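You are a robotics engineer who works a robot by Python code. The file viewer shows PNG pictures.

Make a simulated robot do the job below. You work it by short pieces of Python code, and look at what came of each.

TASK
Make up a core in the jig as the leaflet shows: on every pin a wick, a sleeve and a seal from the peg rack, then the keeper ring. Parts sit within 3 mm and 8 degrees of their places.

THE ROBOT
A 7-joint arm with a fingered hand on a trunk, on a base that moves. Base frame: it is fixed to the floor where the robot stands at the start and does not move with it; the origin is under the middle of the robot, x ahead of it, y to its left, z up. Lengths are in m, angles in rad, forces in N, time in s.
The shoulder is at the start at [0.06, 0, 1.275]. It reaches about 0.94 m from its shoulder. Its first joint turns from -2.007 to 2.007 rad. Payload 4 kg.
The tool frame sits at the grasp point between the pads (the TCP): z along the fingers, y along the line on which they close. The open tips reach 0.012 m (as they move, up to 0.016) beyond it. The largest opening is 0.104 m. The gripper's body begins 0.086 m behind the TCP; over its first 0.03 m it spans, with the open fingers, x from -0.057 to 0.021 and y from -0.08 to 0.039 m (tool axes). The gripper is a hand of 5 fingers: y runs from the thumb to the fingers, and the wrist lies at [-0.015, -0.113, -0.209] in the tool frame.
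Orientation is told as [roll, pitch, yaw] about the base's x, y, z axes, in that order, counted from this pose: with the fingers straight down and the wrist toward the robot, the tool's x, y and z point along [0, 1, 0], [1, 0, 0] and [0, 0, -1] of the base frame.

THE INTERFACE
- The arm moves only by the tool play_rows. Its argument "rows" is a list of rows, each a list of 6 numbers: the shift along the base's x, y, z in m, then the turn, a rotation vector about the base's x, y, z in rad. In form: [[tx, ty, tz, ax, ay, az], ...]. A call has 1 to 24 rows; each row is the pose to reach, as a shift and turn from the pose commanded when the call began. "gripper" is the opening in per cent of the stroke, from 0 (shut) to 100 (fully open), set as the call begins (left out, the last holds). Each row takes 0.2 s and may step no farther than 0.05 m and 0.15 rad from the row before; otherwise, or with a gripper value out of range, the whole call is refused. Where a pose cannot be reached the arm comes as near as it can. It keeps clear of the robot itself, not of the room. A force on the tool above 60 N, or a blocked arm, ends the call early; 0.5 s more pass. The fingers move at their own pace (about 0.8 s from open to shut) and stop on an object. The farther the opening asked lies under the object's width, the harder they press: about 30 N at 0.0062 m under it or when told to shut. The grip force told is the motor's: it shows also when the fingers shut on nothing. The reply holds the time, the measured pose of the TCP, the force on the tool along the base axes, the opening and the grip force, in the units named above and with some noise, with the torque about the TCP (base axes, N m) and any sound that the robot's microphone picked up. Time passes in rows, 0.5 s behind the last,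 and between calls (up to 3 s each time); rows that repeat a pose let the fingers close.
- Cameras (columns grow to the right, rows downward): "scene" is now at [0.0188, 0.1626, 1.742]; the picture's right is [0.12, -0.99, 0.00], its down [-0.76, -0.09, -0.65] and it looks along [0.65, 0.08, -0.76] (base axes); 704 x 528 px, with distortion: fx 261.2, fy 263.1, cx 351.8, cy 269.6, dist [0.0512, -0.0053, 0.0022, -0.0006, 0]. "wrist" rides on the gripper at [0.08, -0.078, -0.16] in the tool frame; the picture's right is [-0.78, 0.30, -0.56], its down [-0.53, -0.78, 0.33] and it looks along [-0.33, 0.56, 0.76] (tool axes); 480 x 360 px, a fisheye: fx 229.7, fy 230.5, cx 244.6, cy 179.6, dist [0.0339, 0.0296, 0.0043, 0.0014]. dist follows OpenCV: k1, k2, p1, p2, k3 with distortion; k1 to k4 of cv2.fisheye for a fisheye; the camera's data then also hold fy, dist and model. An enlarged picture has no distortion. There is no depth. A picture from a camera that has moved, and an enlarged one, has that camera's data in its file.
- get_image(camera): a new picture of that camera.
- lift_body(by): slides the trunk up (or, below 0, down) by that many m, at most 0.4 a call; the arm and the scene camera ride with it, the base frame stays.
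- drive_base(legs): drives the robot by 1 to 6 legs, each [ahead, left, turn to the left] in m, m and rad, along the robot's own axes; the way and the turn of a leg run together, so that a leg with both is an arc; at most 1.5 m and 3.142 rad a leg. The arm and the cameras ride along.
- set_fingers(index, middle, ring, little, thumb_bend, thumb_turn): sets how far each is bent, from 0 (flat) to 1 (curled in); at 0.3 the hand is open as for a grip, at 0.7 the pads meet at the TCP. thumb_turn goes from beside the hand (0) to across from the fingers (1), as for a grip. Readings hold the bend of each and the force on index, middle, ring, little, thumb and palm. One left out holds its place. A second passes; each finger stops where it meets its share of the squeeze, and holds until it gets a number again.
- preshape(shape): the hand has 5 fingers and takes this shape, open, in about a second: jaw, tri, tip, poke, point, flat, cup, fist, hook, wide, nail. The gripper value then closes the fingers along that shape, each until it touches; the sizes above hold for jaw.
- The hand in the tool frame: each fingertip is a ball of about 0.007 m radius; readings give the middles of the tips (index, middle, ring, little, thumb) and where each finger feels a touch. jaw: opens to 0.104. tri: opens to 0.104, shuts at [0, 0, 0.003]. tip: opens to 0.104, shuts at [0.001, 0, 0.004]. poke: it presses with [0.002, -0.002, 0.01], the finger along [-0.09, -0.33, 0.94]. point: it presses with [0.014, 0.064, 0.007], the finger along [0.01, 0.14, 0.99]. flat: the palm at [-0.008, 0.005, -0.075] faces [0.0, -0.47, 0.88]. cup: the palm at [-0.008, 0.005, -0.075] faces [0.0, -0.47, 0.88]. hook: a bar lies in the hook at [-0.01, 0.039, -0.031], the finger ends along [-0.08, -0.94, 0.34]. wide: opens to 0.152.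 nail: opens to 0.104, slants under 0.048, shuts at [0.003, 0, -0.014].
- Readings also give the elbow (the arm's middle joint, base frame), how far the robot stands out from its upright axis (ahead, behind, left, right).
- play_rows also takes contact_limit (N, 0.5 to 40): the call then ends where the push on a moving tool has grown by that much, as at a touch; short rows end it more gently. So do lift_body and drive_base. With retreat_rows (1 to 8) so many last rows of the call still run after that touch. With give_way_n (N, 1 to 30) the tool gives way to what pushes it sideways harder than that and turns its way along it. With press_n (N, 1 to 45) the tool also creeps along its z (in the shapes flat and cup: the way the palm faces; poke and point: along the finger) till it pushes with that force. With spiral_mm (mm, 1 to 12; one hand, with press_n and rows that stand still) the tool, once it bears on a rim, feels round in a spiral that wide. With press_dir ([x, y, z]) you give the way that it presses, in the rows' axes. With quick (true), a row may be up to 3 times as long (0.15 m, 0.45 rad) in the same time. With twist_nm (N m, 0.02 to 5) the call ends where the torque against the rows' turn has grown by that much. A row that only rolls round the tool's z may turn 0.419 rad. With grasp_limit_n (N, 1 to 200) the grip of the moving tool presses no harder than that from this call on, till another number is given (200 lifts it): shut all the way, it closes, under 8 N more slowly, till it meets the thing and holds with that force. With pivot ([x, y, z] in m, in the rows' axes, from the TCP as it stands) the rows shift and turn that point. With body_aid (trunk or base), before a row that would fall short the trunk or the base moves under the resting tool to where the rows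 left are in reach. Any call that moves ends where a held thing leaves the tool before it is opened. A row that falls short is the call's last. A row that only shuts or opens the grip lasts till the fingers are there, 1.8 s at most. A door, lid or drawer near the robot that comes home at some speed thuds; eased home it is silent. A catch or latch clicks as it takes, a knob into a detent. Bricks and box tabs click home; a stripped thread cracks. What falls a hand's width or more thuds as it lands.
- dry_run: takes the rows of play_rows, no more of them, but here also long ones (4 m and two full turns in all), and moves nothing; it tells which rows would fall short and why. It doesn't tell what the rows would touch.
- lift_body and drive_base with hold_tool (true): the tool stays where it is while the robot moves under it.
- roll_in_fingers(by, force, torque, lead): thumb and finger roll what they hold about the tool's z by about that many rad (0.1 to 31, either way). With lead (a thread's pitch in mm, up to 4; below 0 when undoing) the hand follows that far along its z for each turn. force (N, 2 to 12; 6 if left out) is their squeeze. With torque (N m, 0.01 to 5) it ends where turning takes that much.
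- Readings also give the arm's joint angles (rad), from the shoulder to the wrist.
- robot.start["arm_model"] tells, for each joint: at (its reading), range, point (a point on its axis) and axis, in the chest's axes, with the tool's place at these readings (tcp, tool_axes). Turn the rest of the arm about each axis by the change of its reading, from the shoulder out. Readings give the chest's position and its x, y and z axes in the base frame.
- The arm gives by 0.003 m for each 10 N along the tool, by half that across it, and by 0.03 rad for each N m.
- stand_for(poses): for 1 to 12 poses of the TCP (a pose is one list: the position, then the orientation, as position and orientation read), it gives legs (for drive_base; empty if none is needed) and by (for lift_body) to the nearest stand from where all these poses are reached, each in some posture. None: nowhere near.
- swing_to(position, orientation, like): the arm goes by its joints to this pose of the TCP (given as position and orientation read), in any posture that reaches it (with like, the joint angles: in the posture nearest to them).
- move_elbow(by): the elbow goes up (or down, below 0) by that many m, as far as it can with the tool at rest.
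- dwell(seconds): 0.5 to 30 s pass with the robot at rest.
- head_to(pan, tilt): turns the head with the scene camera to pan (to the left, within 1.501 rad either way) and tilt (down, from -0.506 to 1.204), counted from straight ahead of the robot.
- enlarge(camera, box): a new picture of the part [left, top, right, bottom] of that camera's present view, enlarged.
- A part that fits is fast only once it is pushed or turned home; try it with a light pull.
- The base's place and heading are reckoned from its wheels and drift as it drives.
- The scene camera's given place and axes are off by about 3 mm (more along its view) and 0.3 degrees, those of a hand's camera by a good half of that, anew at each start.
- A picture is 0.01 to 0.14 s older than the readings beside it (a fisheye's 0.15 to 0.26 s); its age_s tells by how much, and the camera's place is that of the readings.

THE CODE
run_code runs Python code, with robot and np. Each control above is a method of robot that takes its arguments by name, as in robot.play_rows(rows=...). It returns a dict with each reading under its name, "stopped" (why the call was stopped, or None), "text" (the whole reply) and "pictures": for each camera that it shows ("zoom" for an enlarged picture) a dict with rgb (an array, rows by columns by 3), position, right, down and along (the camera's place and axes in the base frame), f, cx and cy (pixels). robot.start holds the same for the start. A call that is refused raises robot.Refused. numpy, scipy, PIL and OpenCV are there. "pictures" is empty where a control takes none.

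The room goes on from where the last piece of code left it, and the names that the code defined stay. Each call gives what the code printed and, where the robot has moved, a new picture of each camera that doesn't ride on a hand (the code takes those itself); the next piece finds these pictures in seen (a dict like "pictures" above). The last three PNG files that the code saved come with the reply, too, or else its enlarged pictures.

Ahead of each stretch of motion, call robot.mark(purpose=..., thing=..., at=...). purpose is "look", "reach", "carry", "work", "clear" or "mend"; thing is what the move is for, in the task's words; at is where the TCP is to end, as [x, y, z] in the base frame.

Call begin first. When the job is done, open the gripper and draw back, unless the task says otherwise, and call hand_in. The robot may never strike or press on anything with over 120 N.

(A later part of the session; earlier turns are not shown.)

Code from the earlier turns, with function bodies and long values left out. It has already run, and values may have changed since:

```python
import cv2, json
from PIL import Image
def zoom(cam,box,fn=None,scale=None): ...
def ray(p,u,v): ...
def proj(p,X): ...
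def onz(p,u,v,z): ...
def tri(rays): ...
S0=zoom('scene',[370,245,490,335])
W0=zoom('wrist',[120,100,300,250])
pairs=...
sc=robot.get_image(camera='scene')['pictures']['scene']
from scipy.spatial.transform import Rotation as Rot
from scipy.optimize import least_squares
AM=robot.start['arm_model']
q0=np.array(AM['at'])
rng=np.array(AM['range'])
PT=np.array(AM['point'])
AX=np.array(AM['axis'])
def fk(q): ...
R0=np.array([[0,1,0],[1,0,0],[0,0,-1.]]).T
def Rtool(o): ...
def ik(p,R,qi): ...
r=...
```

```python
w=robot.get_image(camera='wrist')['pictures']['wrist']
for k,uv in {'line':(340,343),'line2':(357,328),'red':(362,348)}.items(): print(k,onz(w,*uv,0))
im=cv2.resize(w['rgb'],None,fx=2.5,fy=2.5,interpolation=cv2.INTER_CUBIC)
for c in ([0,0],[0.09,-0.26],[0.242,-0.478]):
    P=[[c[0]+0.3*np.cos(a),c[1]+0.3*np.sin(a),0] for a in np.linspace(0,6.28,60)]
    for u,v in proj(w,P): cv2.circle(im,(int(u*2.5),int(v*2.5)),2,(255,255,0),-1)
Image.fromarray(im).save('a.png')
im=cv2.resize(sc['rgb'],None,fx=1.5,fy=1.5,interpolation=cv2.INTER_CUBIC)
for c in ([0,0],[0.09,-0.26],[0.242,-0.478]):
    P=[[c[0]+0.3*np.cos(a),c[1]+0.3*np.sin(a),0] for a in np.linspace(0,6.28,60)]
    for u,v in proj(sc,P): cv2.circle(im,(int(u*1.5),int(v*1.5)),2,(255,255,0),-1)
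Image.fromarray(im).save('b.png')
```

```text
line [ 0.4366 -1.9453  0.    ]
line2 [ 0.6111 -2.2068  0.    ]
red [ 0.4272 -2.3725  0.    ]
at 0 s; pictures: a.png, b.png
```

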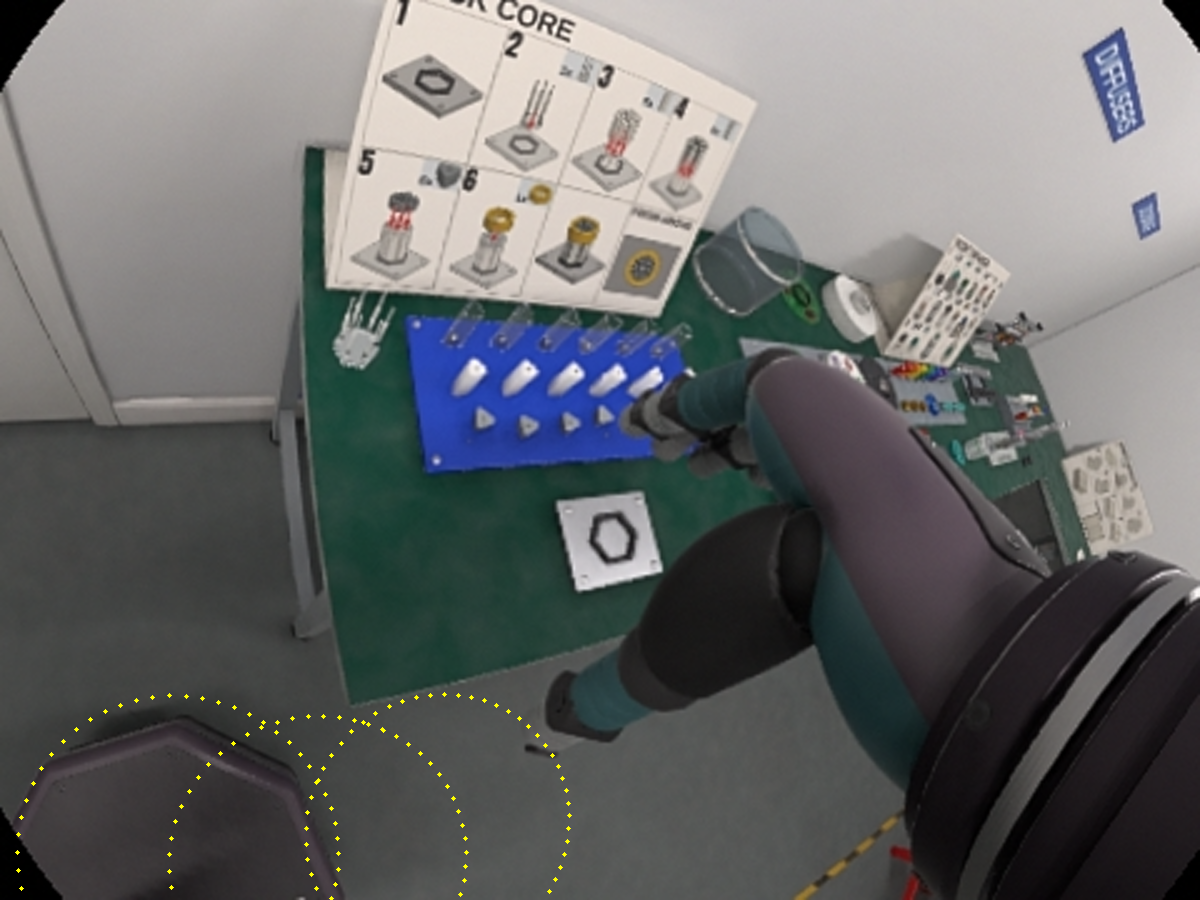

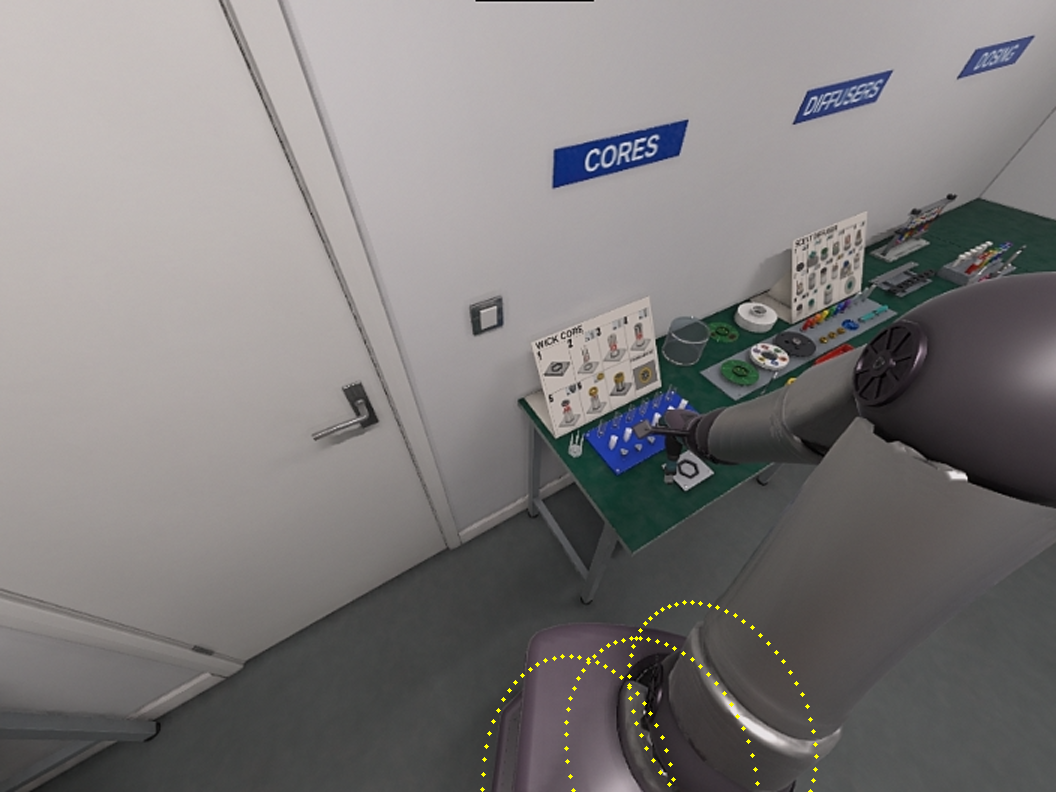

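```python
robot.mark(purpose='reach',thing='pin base (stand in front of the jig)',at=[0.66,-0.243,1.103])
r=robot.drive_base(legs=[[0.088,-0.537,0.611]]); print(r['text'])
r=robot.head_to(pan=-0.15,tilt=0.9); print(r['head pan, tilt'])
w1=robot.get_image(camera='wrist')['pictures']['wrist']; Image.fromarray(w1['rgb']).resize((960,720),Image.LANCZOS).save('a.png')
```

```text
time_s: 3.3
position: [0.6704, -0.2701, 1.1047]
orientation: [-0.002, 0.003, 0.589]
ft_force: [-0.6, -1.3, 0.1]
torque: [0.0, -0.02, -0.02]
opening: 0.1036
finger_force: 0.0
shape: jaw
bend: [0.3, 0.3, 0.3, 0.3, 0.3, 0.97]
finger forces: [0.1, 0.0, 0.0, 0.0, 0.0, 0.1]
fingertips: [[0.0055, 0.058, 0.0028], [-0.0105, 0.0593, 0.0044], [-0.0277, 0.0595, 0.0002], [-0.0431, 0.0569, -0.0194], [0.0001, -0.0588, 0.0025]]
joint angles: [0.302, 0.333, 0.11, 2.225, -1.066, -0.103, 0.883]
elbow: [0.4099, -0.4311, 1.604]
trunk travel left (down, up): [-0.855, 0.135]
robot x, y, heading: [0.2478, -0.4968, 0.588]
stands out: [0.551, 0.276, 0.276, 0.276]
chest position: [0.2509, -0.4943, 1.2756]
chest axes: [[0.8311, 0.5561, -0.0011], [-0.5561, 0.8311, -0.0009], [0.0004, 0.0013, 1.0]]
head pan, tilt: [0.117, 0.862]
[-0.15, 0.901]
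at 5 s; pictures: scene, a.png
```

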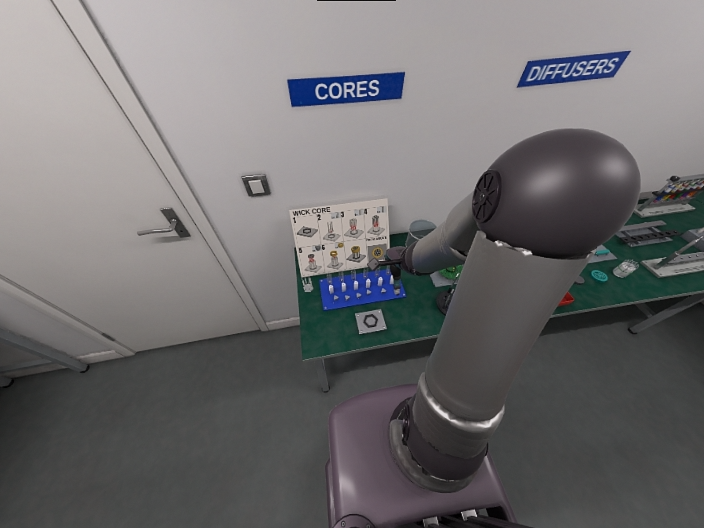

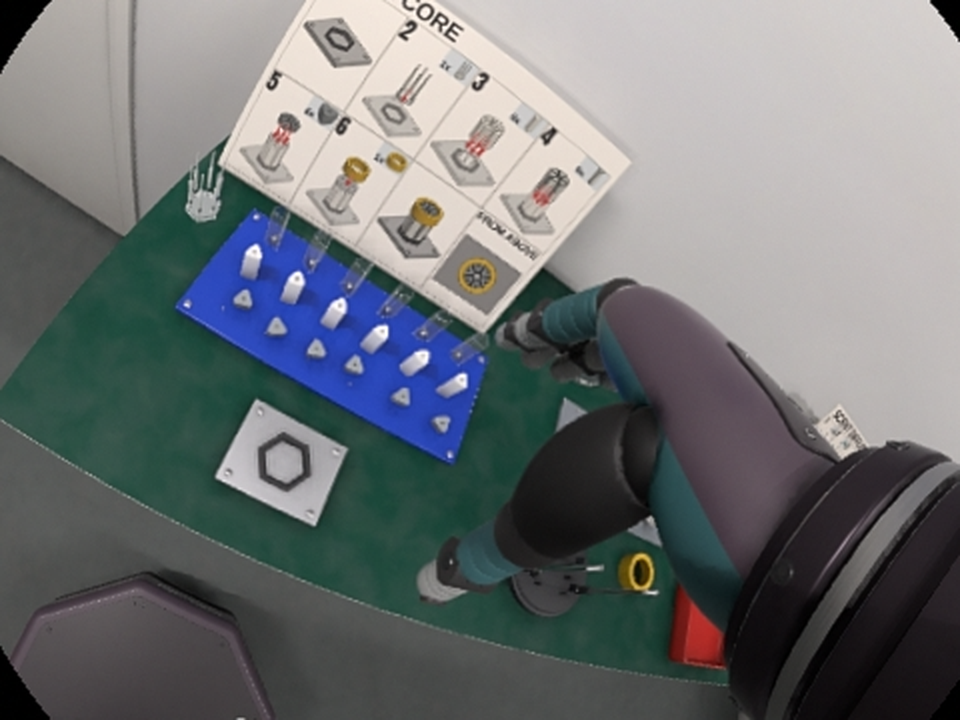

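```python
S1=zoom('scene',[295,255,415,345],'a.png',1.6)
W1=zoom('wrist',[80,70,260,270],'b.png',2)
W1r=zoom('wrist',[245,235,365,340],'c.png',2)
for p in (S1,W1,W1r): print({k:(v if k!='rgb' else v.shape) for k,v in p.items()})
```

```text
{'position': array([ 0.1845, -0.3692,  1.739 ]), 'right': array([ 0.4258, -0.9048,  0.0006]), 'down': array([-0.7099, -0.3344, -0.6199]), 'along': array([ 0.561 ,  0.2635, -0.7847]), 'f': 1536.3, 'cx': 332.9, 'cy': 86.3, 'age_s': 0.039, 'rgb': (525, 704, 3)}
{'position': array([ 0.5612, -0.2468,  1.2633]), 'right': array([ 0.6778, -0.4787,  0.5581]), 'down': array([-0.3481, -0.8775, -0.3299]), 'along': array([ 0.6477,  0.0293, -0.7614]), 'f': 441.7, 'cx': 424.3, 'cy': 265.7, 'age_s': 0.237, 'rgb': (480, 480, 3)}
{'position': array([ 0.5612, -0.2468,  1.2633]), 'right': array([ 0.6778, -0.4787,  0.5581]), 'down': array([-0.3481, -0.8775, -0.3299]), 'along': array([ 0.6477,  0.0293, -0.7614]), 'f': 720.5, 'cx': -1.3, 'cy': -167.9, 'age_s': 0.237, 'rgb': (480, 480, 3)}
at 5 s; pictures: a.png, b.png, c.png
```

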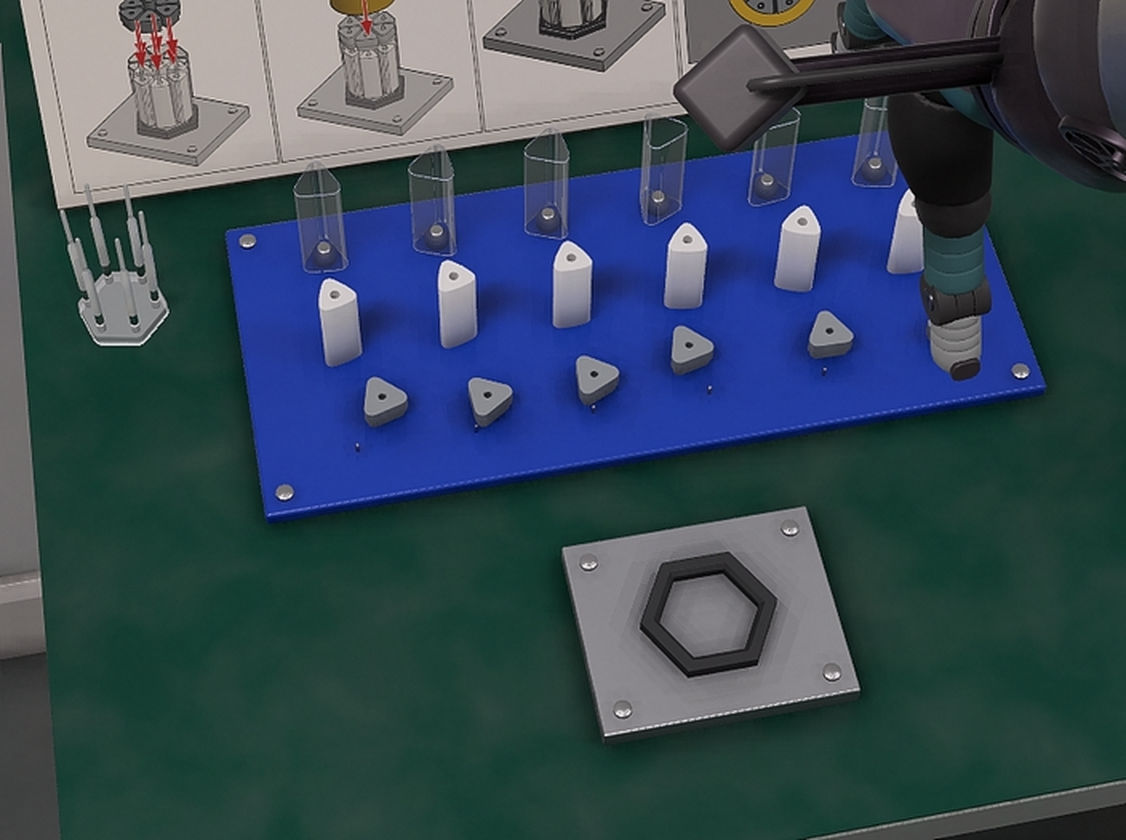

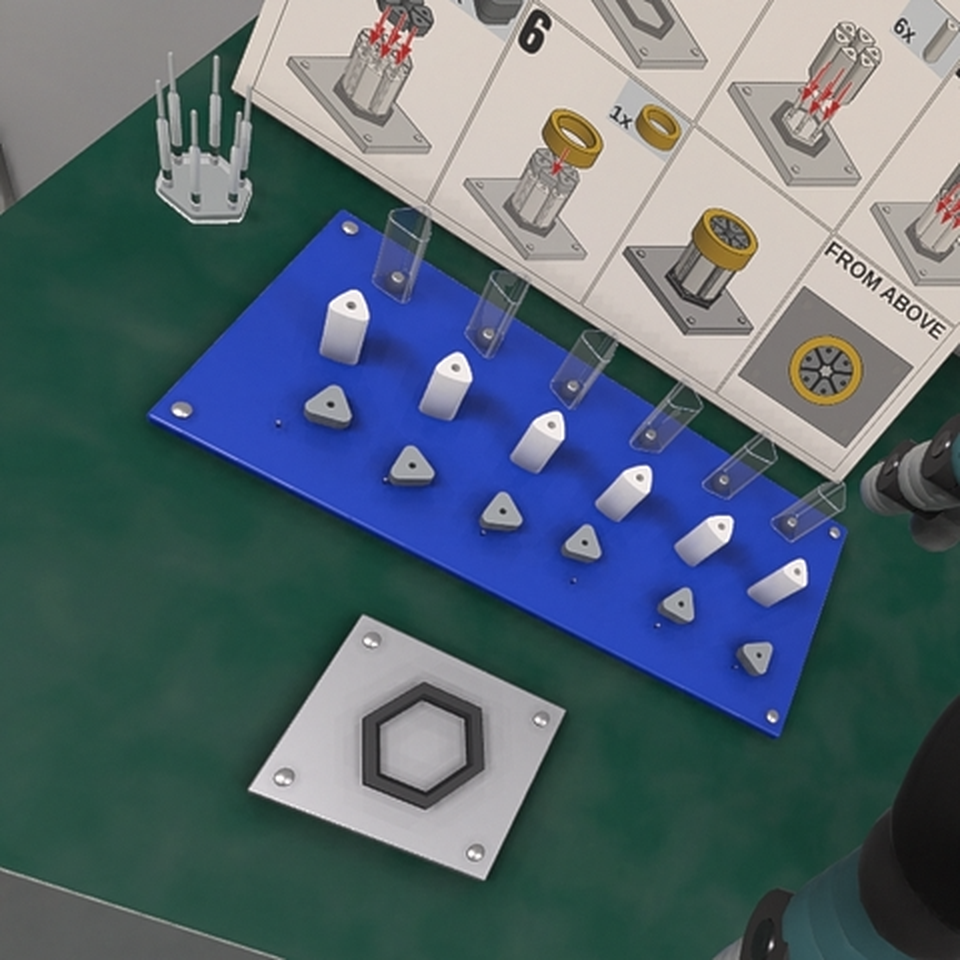

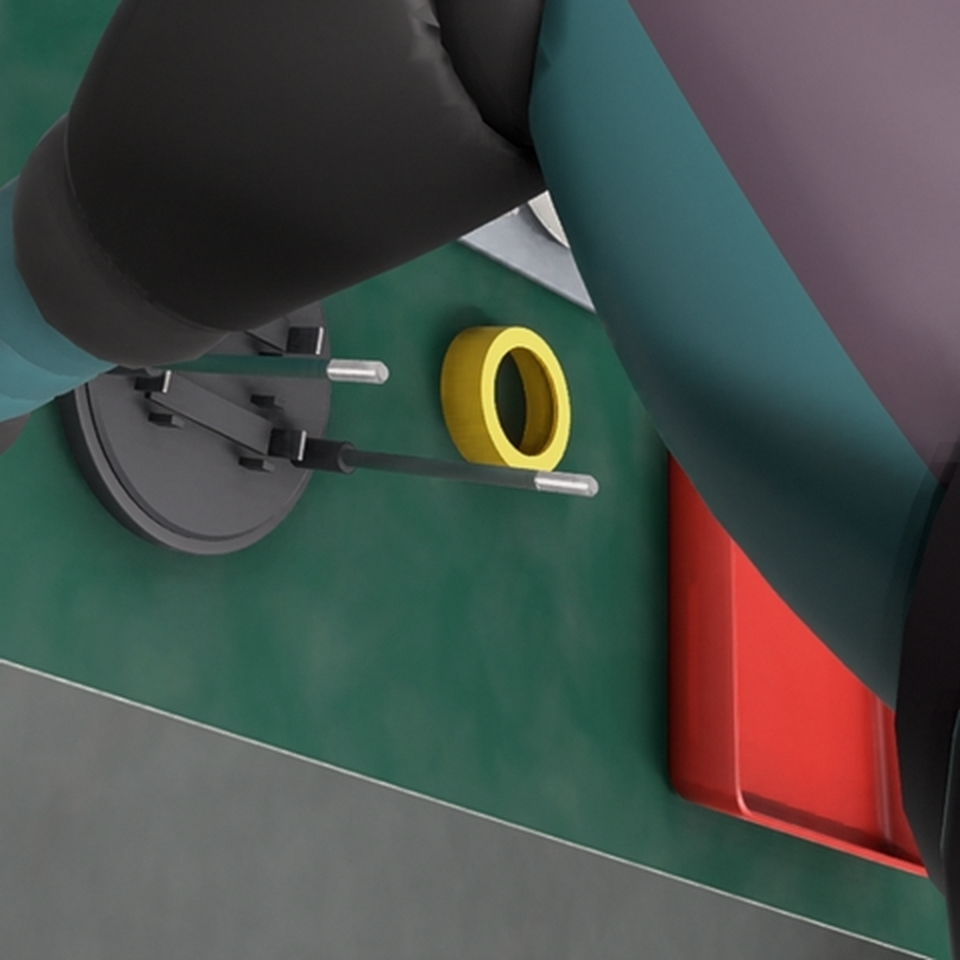

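```python
HD=0.588
ea=np.array([np.cos(HD),np.sin(HD),0]); el=np.array([-np.sin(HD),np.cos(HD),0]); O=np.array([0.2478,-0.4968,0])
RB=np.stack([ea,el,[0,0,1]],1)
def loc(X): return (np.array(X)-O)@RB
def glob(x): return np.array(x)@RB.T+O
p1={'blue BL':((248,241),(350,228)),'blue FL':((285,492),(182,409)),'jig FL':((623,709),(284,776)),'jig FR':((832,672),(476,852)),'jig BR':((790,528),(541,719)),
'wick1 top':((335,295),(351,305)),'wick2 top':((454,276),(456,368)),'seal1':((382,397),(330,404)),'seal2':((487,395),(412,465)),'seal3':((593,374),(502,511)),'peg1':((324,247),(398,277))}
for k,(a,b) in p1.items():
    rs=[ray(S1,a[0]/1.6,a[1]/1.6),ray(W1,b[0]/2,b[1]/2)]
    X1,e1=tri(rs)
    a,b=pairs[k]
    X,e=tri(rs+[ray(S0,*a),ray(W0,b[0]/2,b[1]/2)]); print(k,loc(X1),np.round(e1,4),loc(X),np.round(e,4))
print('ring',loc(onz(W1r,525/2,398/2,0.785)))
zoom('scene',[295,268,325,298],'a.png',1.5)
zoom('wrist',[80,75,125,120],'b.png',2)
```

```text
blue BL [0.7167 0.1735 0.7934] [0.0013 0.0013] [0.7404 0.1821 0.754 ] [0.0081 0.0047 0.0066 0.0066]
blue FL [0.5812 0.1686 0.7877] [0.0015 0.0015] [0.5917 0.1752 0.7582] [0.0081 0.0032 0.0042 0.0059]
jig FL [0.4585 0.0377 0.7825] [0.001 0.001] [0.4618 0.0384 0.7618] [0.0064 0.0006 0.0023 0.0038]
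jig FR [ 0.4635 -0.0542  0.7788] [0.0002 0.0002] [ 0.467  -0.0562  0.7614] [0.0044 0.0016 0.0027 0.0025]
jig BR [ 0.5354 -0.0515  0.7761] [0.0005 0.0005] [ 0.5415 -0.0541  0.7567] [0.004  0.0007 0.0029 0.0016]
wick1 top [0.6501 0.1363 0.8361] [0.0017 0.0017] [0.669  0.1419 0.8009] [0.007  0.0046 0.0058 0.0037]
wick2 top [0.6541 0.0825 0.8338] [0.0017 0.0017] [0.6728 0.0844 0.7996] [0.0055 0.004  0.0054 0.0028]
seal1 [0.6173 0.121  0.7989] [0.0017 0.0017] [0.6315 0.1251 0.7668] [0.0068 0.0036 0.0042 0.0039]
seal2 [0.6143 0.0739 0.7938] [0.0016 0.0016] [0.6264 0.0751 0.7661] [0.0053 0.0029 0.0033 0.0025]
seal3 [0.6212 0.024  0.7885] [0.0013 0.0013] [0.6324 0.0229 0.7636] [0.0043 0.0021 0.0034 0.0017]
peg1 [0.7031 0.1383 0.7999] [0.0013 0.0013] [0.7266 0.1443 0.7603] [0.0072 0.0046 0.006  0.0051]
ring [ 0.5769 -0.5542  0.785 ]
at 5 s; pictures: a.png, b.png
```

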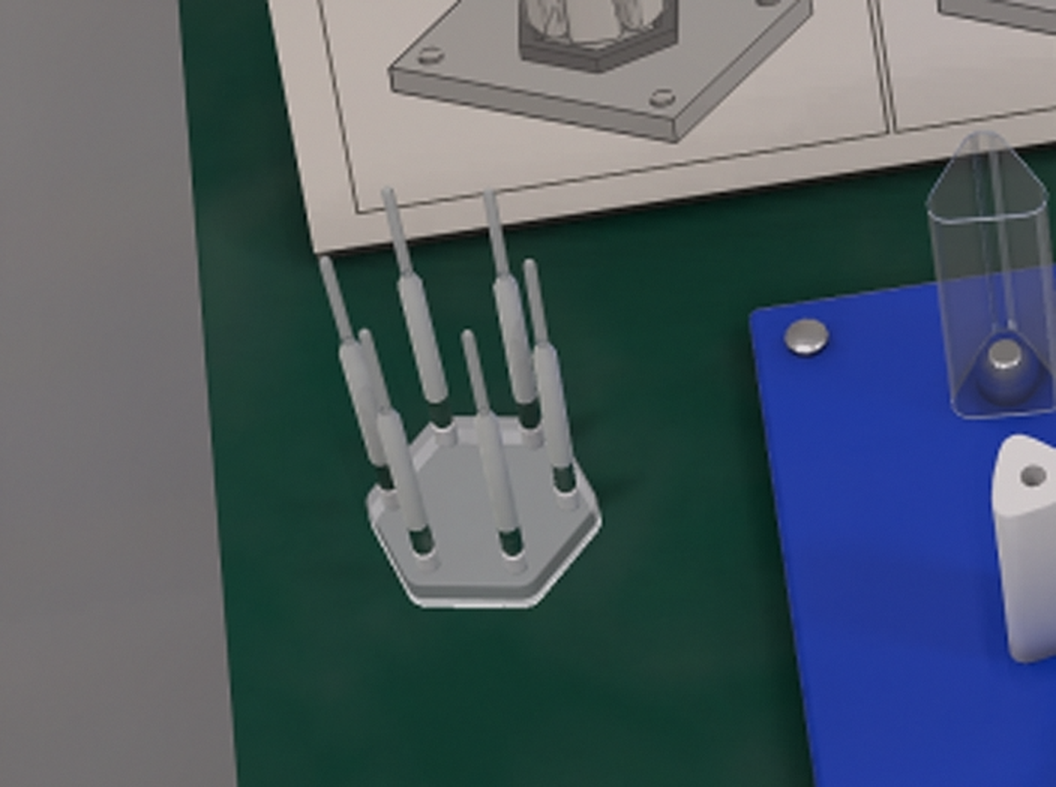

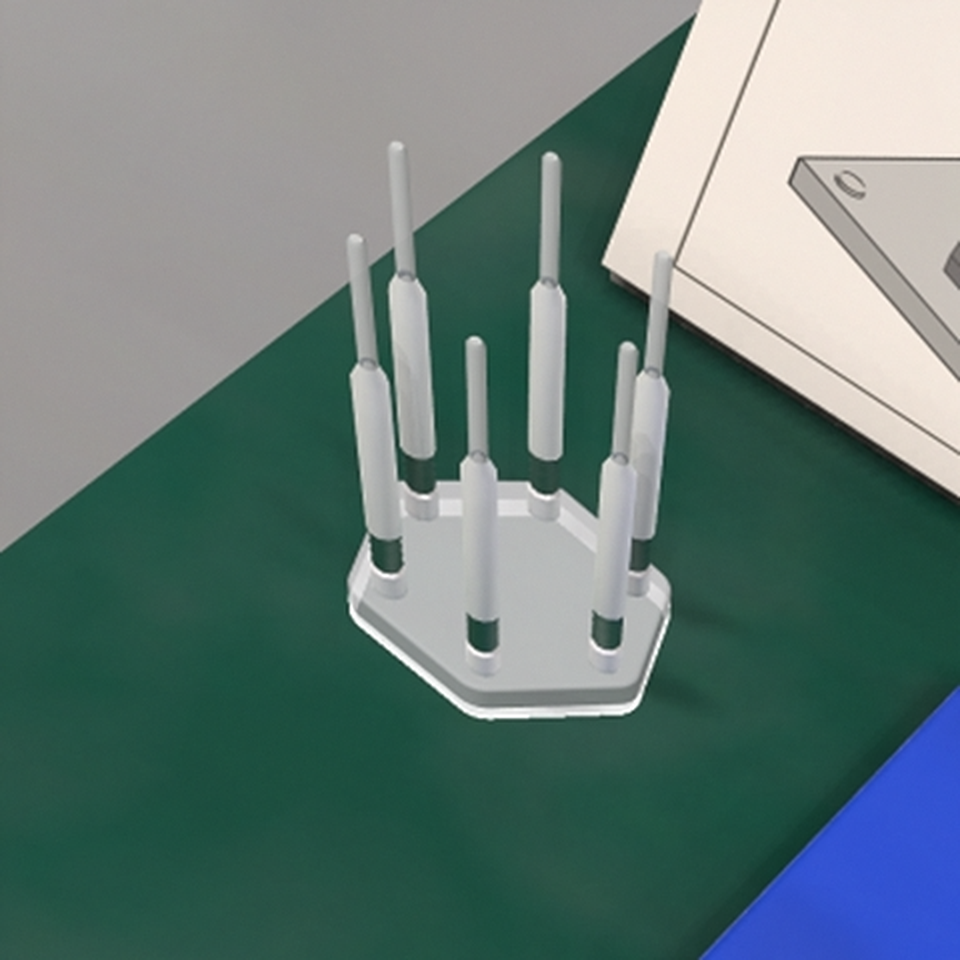

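```python
for i in range(4):
    r=robot.get_image(camera='wrist'); p=r['pictures']['wrist']; print(p['position'],p['along'],p['right'],[k for k in r if k!='pictures'])
print(r['text']); print(repr(p['position'][0]))
Sb=zoom('scene',[295,268,325,298]); Wb=zoom('wrist',[80,75,125,120])
print({k:(v if k!='rgb' else v.shape) for k,v in Sb.items()})
sp=[(325,258),(387,187),(489,190),(530,260),(467,330),(364,330)]
wp=[(356,236),(397,143),(551,154),(663,253),(627,342),(476,338)]
for a,b in zip(sp,wp):
    X,e=tri([ray(Sb,a[0]/1.5,a[1]/1.5),ray(Wb,b[0]/2,b[1]/2)]); print(loc(X),np.round(e,4), loc(onz(Sb,a[0]/1.5,a[1]/1.5,0.82)),loc(onz(Wb,b[0]/2,b[1]/2,0.82)))
print('leaflet BL',loc(onz(Sb,315/1.5,252/1.5,0.75)),loc(onz(Wb,604/2,264/2,0.75)))
sc=seen['scene']
print('leaflet TL',tri([ray(sc,289,209),ray(robot.start['pictures']['scene'],353.5,228)]))
X,_=tri([ray(sc,387,199),ray(robot.start['pictures']['scene'],432.5,198)]);print('leaflet TR',loc(X))
print('leaflet BR',loc(onz(W1,837/2,480/2,0.75)))
```

```text
[ 0.5612 -0.2468  1.2633] [ 0.6477  0.0293 -0.7614] [ 0.6778 -0.4787  0.5581] ['stopped', 'text', 'taken']
[ 0.5612 -0.2468  1.2633] [ 0.6477  0.0293 -0.7614] [ 0.6778 -0.4787  0.5581] ['stopped', 'text', 'taken']
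[ 0.5612 -0.2468  1.2633] [ 0.6477  0.0293 -0.7614] [ 0.6778 -0.4787  0.5581] ['stopped', 'text', 'taken']
[ 0.5612 -0.2468  1.2633] [ 0.6477  0.0293 -0.7614] [ 0.6778 -0.4787  0.5581] ['stopped', 'text', 'taken']
taken
np.float64(0.5612)
{'position': array([ 0.1845, -0.3692,  1.739 ]), 'right': array([ 0.4258, -0.9048,  0.0006]), 'down': array([-0.7099, -0.3344, -0.6199]), 'along': array([ 0.561 ,  0.2635, -0.7847]), 'f': 4257.0, 'cx': 1031.6, 'cy': 46.6, 'age_s': 0.039, 'rgb': (525, 704, 3)}
[0.6883 0.2505 0.8594] [0.0056 0.0056] [0.7257 0.2566 0.82  ] [0.7091 0.2687 0.82  ]
[0.6758 0.2359 0.8958] [0.0038 0.0038] [0.7401 0.2451 0.82  ] [0.7271 0.2756 0.82  ]
[0.6742 0.2192 0.9039] [0.0024 0.0024] [0.7367 0.2269 0.82  ] [0.742  0.2634 0.82  ]
[0.687  0.2159 0.8754] [0.0075 0.0075] [0.7199 0.2203 0.82  ] [0.7389 0.2443 0.82  ]
[0.7076 0.232  0.8281] [0.0062 0.0062] [0.706  0.2322 0.82  ] [0.7211 0.2378 0.82  ]
[0.7073 0.25   0.8201] [0.001 0.001] [0.7087 0.2503 0.82  ] [0.7061 0.2496 0.82  ]
leaflet BL [0.7813 0.2673 0.75  ] [0.783  0.2814 0.75  ]
leaflet TL (array([0.8816, 0.2573, 1.0094]), [0.006682762217965081, 0.006682762217964901])
leaflet TR [ 0.9638 -0.1608  1.0056]
leaflet BR [ 0.8079 -0.1668  0.75  ]
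at 5 s; pictures: 033_zoom.png, 034_zoom.png
```

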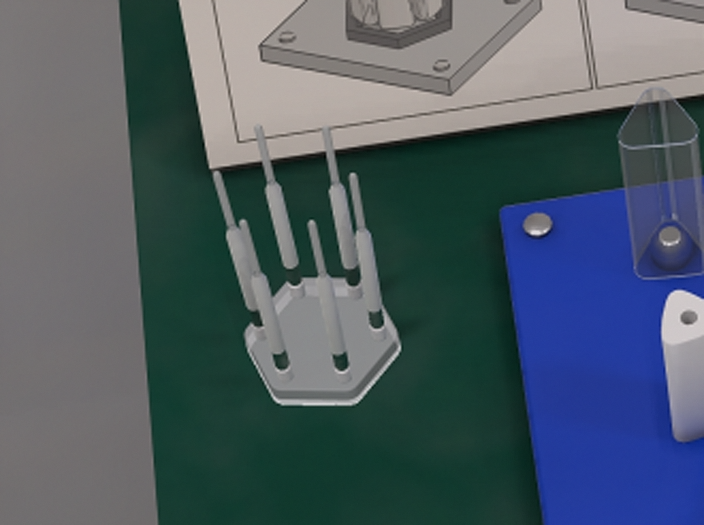

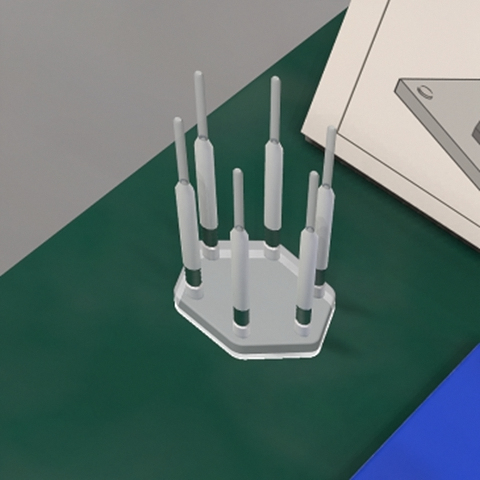

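```python
import pickle
LOG=[]
last={}
def upd(r):
    if 'position' in r:
        last.clear(); last.update({k:v for k,v in r.items() if k!='pictures'}); LOG.append(dict(last))
    return r
def pose():
    return loc(last['position']), RB.T@Rtool(last['orientation'])
def Rl(yaw,pitch=0,roll=0): return Rtool([np.radians(roll),np.radians(pitch),np.radians(yaw)])
def ypr(R): return np.degrees(Rot.from_matrix(R@R0.T).as_euler('xyz'))[::-1]
def mark(p,t,at): robot.mark(purpose=p,thing=t,at=[round(float(x),4) for x in glob(at)])
def Lp(p):
    q=dict(p); q['position']=loc(p['position'])
    for k in ('right','down','along'): q[k]=np.array(p[k])@RB
    q['tcp'],q['R']=pose(); q['tips']=np.array(last['fingertips'])
    return q
def Z(cam,box,fn=None,scale=None): return Lp(zoom(cam,box,fn,scale))
def G(cam): return Lp(robot.get_image(camera=cam)['pictures'][cam])
def brief():
    p,R=pose(); print('t',last['time_s'],'pos',p,'ypr',np.round(ypr(R),2),'F',np.round(np.array(last['ft_force'])@RB,1),'open',last['opening'],'ff',last['finger forces'],'stop',last['stopped'], last.get('sound',''))
mark('reach','pin base',[0.477,-0.046,0.885])
r=upd(robot.lift_body(by=-0.22)); brief()
r=upd(robot.preshape(shape='tip')); print(r['text']); brief()
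w=G('wrist'); Image.fromarray(w['rgb']).resize((1200,900),Image.LANCZOS).save('a.png')
print('cam in tool',w['R'].T@(w['position']-w['tcp']),w['R'].T@w['along'],w['R'].T@w['right'])
```

```text
t 7.7 pos [ 0.4771 -0.0466  0.884 ] ypr [ 0.06  0.06 -0.11] F [ 0.3 -0.3  0. ] open 0.1036 ff [0.0, 0.1, 0.0, 0.0, 0.0, 0.0] stop None 
time_s: 8.6
position: [0.6703, -0.2711, 0.884]
orientation: [-0.002, 0.003, 0.589]
ft_force: [0.5, -1.4, 0.1]
torque: [-0.02, 0.03, -0.02]
opening: 0.0975
finger_force: 0.0
shape: tip
bend: [0.31, 0.9, 0.92, 0.92, 0.3, 0.97]
finger forces: [0.0, 0.0, 0.0, 0.1, 0.1, 0.1]
fingertips: [[0.0005, 0.0581, 0.0021], [-0.0089, -0.0032, -0.0424], [-0.0252, -0.0087, -0.0505], [-0.0357, -0.0088, -0.0564], [0.0001, -0.0588, 0.0025]]
joint angles: [0.3, 0.333, 0.108, 2.227, -1.061, -0.103, 0.878]
elbow: [0.4082, -0.4299, 1.3903]
trunk travel left (down, up): [-0.635, 0.355]
robot x, y, heading: [0.2479, -0.4969, 0.588]
stands out: [0.542, 0.276, 0.276, 0.276]
chest position: [0.2502, -0.4953, 1.0554]
chest axes: [[0.8311, 0.5561, -0.001], [-0.5561, 0.8311, -0.0004], [0.0006, 0.0009, 1.0]]
head pan, tilt: [-0.15, 0.901]
t 8.6 pos [ 0.4767 -0.0466  0.884 ] ypr [ 0.06  0.17 -0.11] F [-0.4 -1.4  0.1] open 0.0975 ff [0.0, 0.0, 0.0, 0.1, 0.1, 0.1] stop None 
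cam in tool [ 0.0796 -0.0766 -0.1604] [-0.3329  0.5572  0.7608] [-0.7767  0.2954 -0.5562]
at 9 s; pictures: scene, a.png
```

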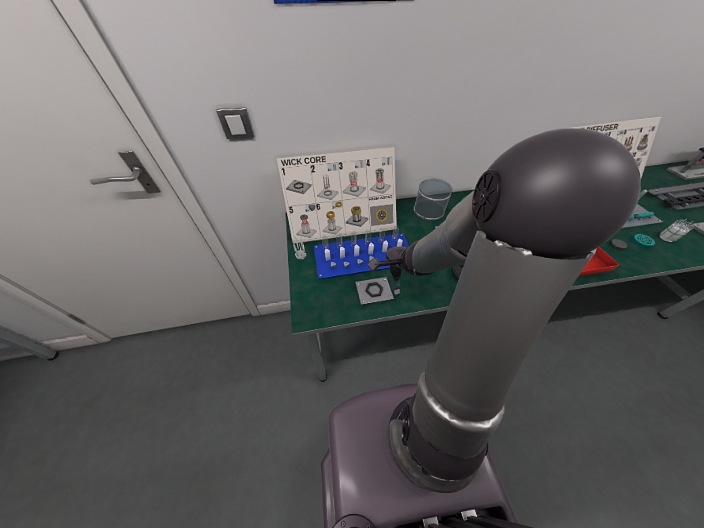

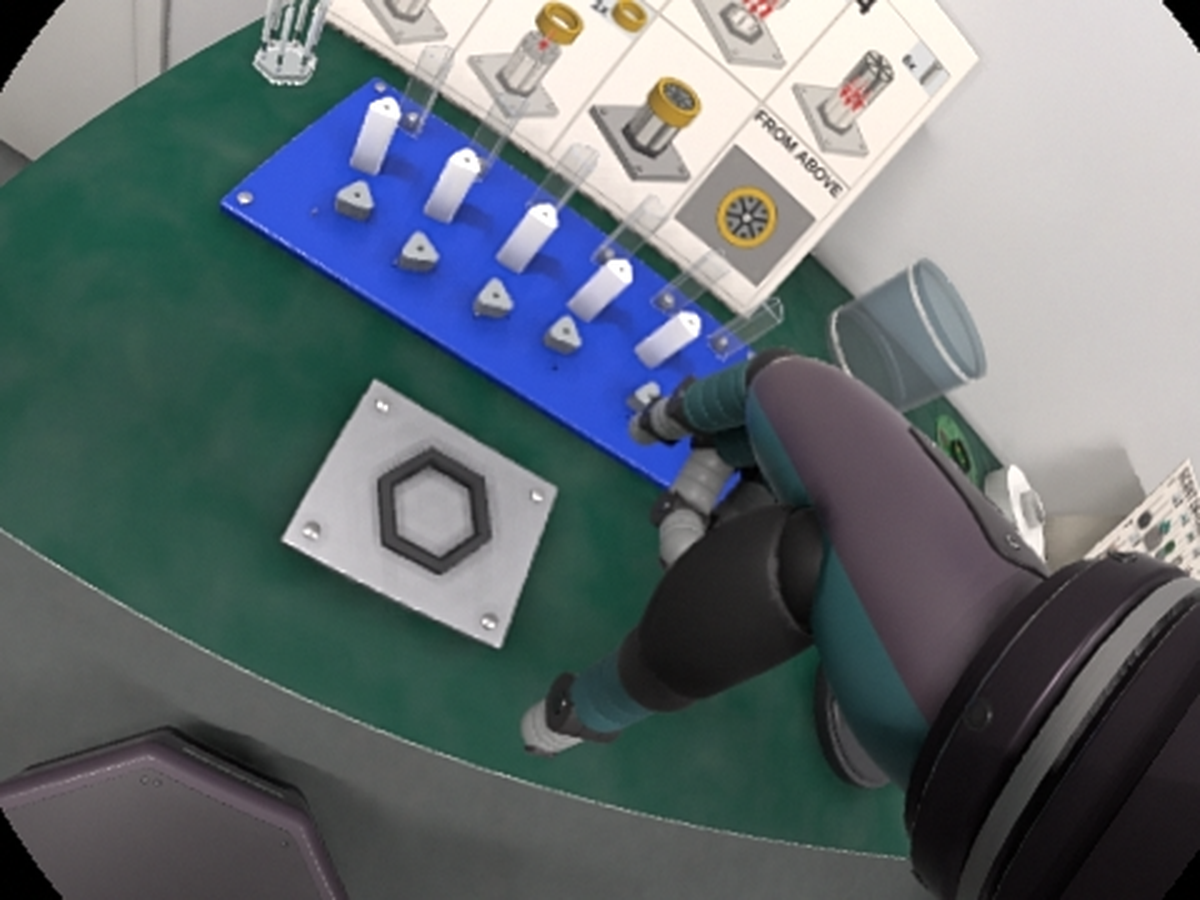

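```python
def Zat(cam,X,half=None,fn=None,scale=None):
    g=G(cam); u,v=proj(g,X)[0]
    H,W=g['rgb'].shape[:2]
    hw=half or (40 if cam=='wrist' else 58); hh=hw if cam=='wrist' else hw*0.75
    b=[max(0,round(u-hw)),max(0,round(v-hh)),min(W,round(u+hw)),min(H,round(v+hh))]
    return Z(cam,b,fn,scale)
V={}
V['A_jig']=Zat('wrist',[0.503,-0.009,0.76],60,'a.png',2)
V['A_rack']=Zat('wrist',[0.65,0.08,0.77],50,'b.png',2)
V['A_s']=Zat('scene',[0.6,0.08,0.77],66,'c.png',1.6)
V['A_rack2']=Zat('wrist',[0.67,-0.06,0.77],50)
V['A_base']=Zat('wrist',[0.72,0.245,0.77],30)
V['A_s2']=Zat('scene',[0.66,-0.08,0.77],40)
for k in V: print(k,V[k]['f'],V[k]['rgb'].shape)
```

```text
A_jig 777.5 (480, 480, 3)
A_rack 861.2 (480, 480, 3)
A_s 1397.4 (525, 704, 3)
A_rack2 1038.2 (480, 480, 3)
A_base 999.2 (480, 480, 3)
A_s2 2302.6 (525, 704, 3)
at 13 s; pictures: a.png, b.png, c.png
```

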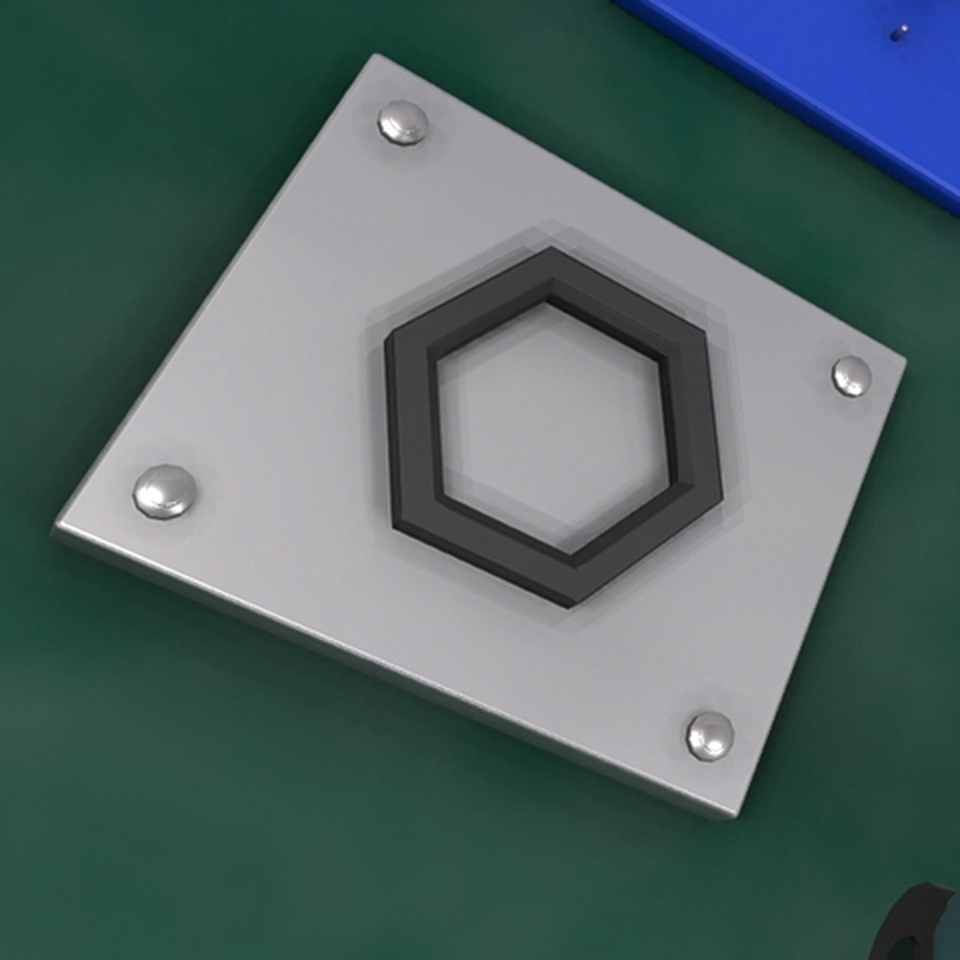

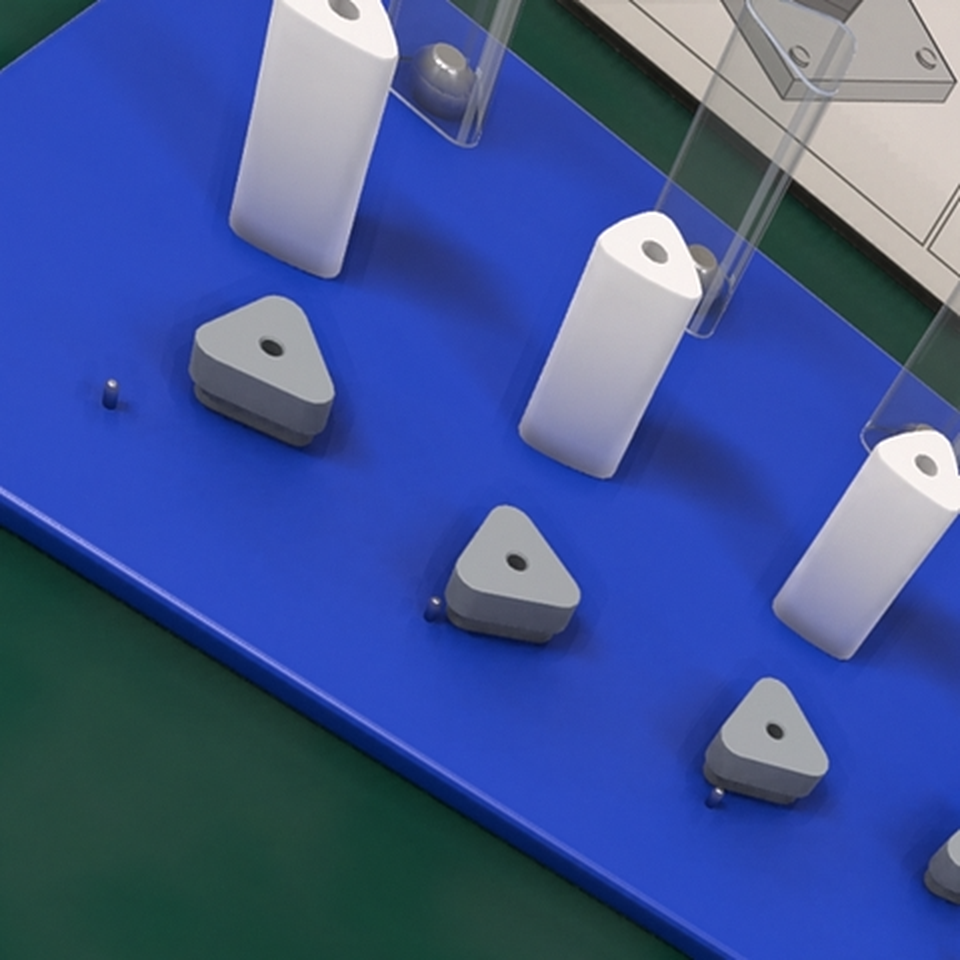

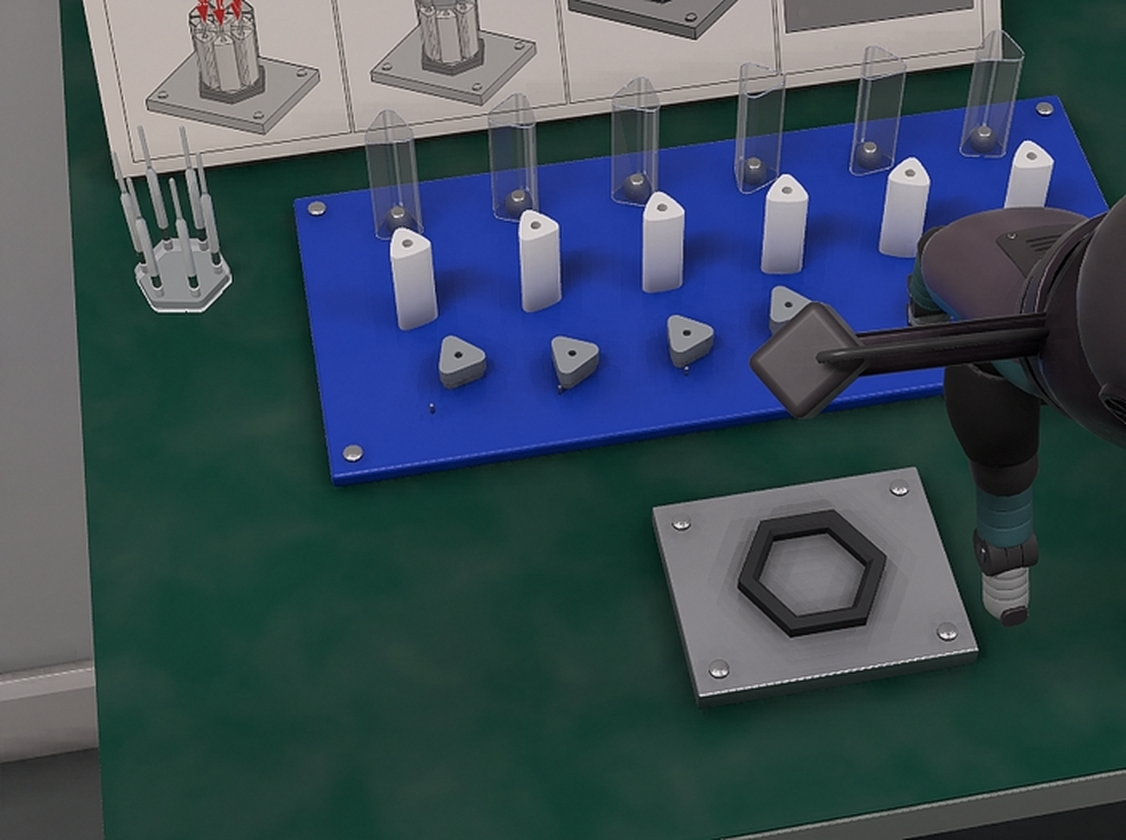

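```python
def L0(p):
    q=dict(p); q['position']=loc(p['position'])
    for k in ('right','down','along'): q[k]=np.array(p[k])@RB
    return q
W1l=L0(W1); S1l=L0(S1)
def R2(p,uv,s): return ray(p,(uv[0]+0.5)/s-0.5,(uv[1]+0.5)/s-0.5)
obs={'jig FL':[(V['A_jig'],(165,491),2),(W1l,(284,776),2),(V['A_s'],(718,669),1.6),(S1l,(623,709),1.6)],
'jig FR':[(V['A_jig'],(711,735),2),(W1l,(476,852),2),(V['A_s'],(947,631),1.6),(S1l,(832,672),1.6)],
'jig BR':[(V['A_jig'],(852,375),2),(W1l,(541,719),2),(V['A_s'],(899,488),1.6),(S1l,(790,528),1.6)],
'jig BL':[(V['A_jig'],(403,122),2),(W1l,(371,640),2),(V['A_s'],(681,524),1.6),(S1l,(589,562),1.6)],
'wick2':[(V['A_rack'],(654,251),2),(W1l,(456,368),2),(V['A_s'],(535,225),1.6),(S1l,(454,276),1.6)],
'wick3':[(V['A_rack'],(926,465),2),(W1l,(553,425),2),(V['A_s'],(662,207),1.6),(S1l,(571,257),1.6)],
'seal1':[(V['A_rack'],(271,347),2),(W1l,(330,404),2),(V['A_s'],(458,355),1.6),(S1l,(382,397),1.6)],
'seal2':[(V['A_rack'],(517,562),2),(W1l,(412,465),2),(V['A_s'],(572,353),1.6),(S1l,(487,395),1.6)],
'seal3':[(V['A_rack'],(775,731),2),(W1l,(502,511),2),(V['A_s'],(686,333),1.6),(S1l,(593,374),1.6)]}
for k,o in obs.items():
    rs=[R2(*a) for a in o]; X,e=tri(rs[:2]); X2,e2=tri(rs); print(k,X,np.round(e,4),X2,np.round(e2,4))
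outer=[(551,246),(705,331),(723,499),(572,604),(403,519),(394,329)]
inner=[(548,300),(659,361),(669,485),(570,555),(444,494),(439,360)]
for nm,pts,z in (('outer',outer,0.766),('inner',inner,0.760)):
    P=np.array([onz(V['A_jig'],u/2,v/2,z) for u,v in pts]); c=P.mean(0); d=P-c
    print(nm,c,np.hypot(d[:,0],d[:,1]),np.degrees(np.arctan2(d[:,1],d[:,0])))
Image.fromarray(V['A_base']['rgb']).resize((960,960),Image.LANCZOS).save('a.png')
```

```text
jig FL [0.4554 0.0387 0.8112] [0. 0.] [0.4596 0.0381 0.7833] [0.0027 0.0011 0.001  0.0019]
jig FR [ 0.4617 -0.0495  0.7986] [0.001 0.001] [ 0.4645 -0.0541  0.7808] [0.0025 0.0014 0.0005 0.0016]
jig BR [ 0.529  -0.0456  0.801 ] [0.0008 0.0008] [ 0.5341 -0.0501  0.7838] [0.004  0.001  0.0012 0.0023]
jig BL [0.5236 0.0419 0.8044] [0.0001 0.0001] [0.5284 0.0413 0.7868] [0.0039 0.0008 0.0021 0.0022]
wick2 [0.6521 0.0831 0.8401] [0.0002 0.0002] [0.6494 0.0826 0.8406] [0.0013 0.0021 0.002  0.0014]
wick3 [0.6558 0.0299 0.8391] [0.0005 0.0005] [0.6524 0.0294 0.8401] [0.0016 0.0024 0.0022 0.0015]
seal1 [0.6148 0.1204 0.8079] [0.0003 0.0003] [0.6139 0.1205 0.8055] [0.0023 0.0018 0.0021 0.002 ]
seal2 [0.6091 0.074  0.8081] [0.0001 0.0001] [0.6083 0.0739 0.8052] [0.0025 0.0019 0.0022 0.0021]
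seal3 [0.6127 0.0258 0.8086] [0.0001 0.0001] [0.6123 0.0253 0.8053] [0.0026 0.0019 0.0024 0.0021]
outer [ 0.509 -0.009  0.766] [0.0336 0.0338 0.0338 0.0339 0.0333 0.0335] [  32.4598  -27.534   -87.199  -149.3566  152.8577   92.1022]
inner [ 0.5097 -0.0095  0.76  ] [0.0244 0.0242 0.0241 0.0246 0.0243 0.0243] [  32.7047  -27.2894  -89.0685 -146.4639  152.2575   91.1929]
at 13 s; pictures: a.png
```

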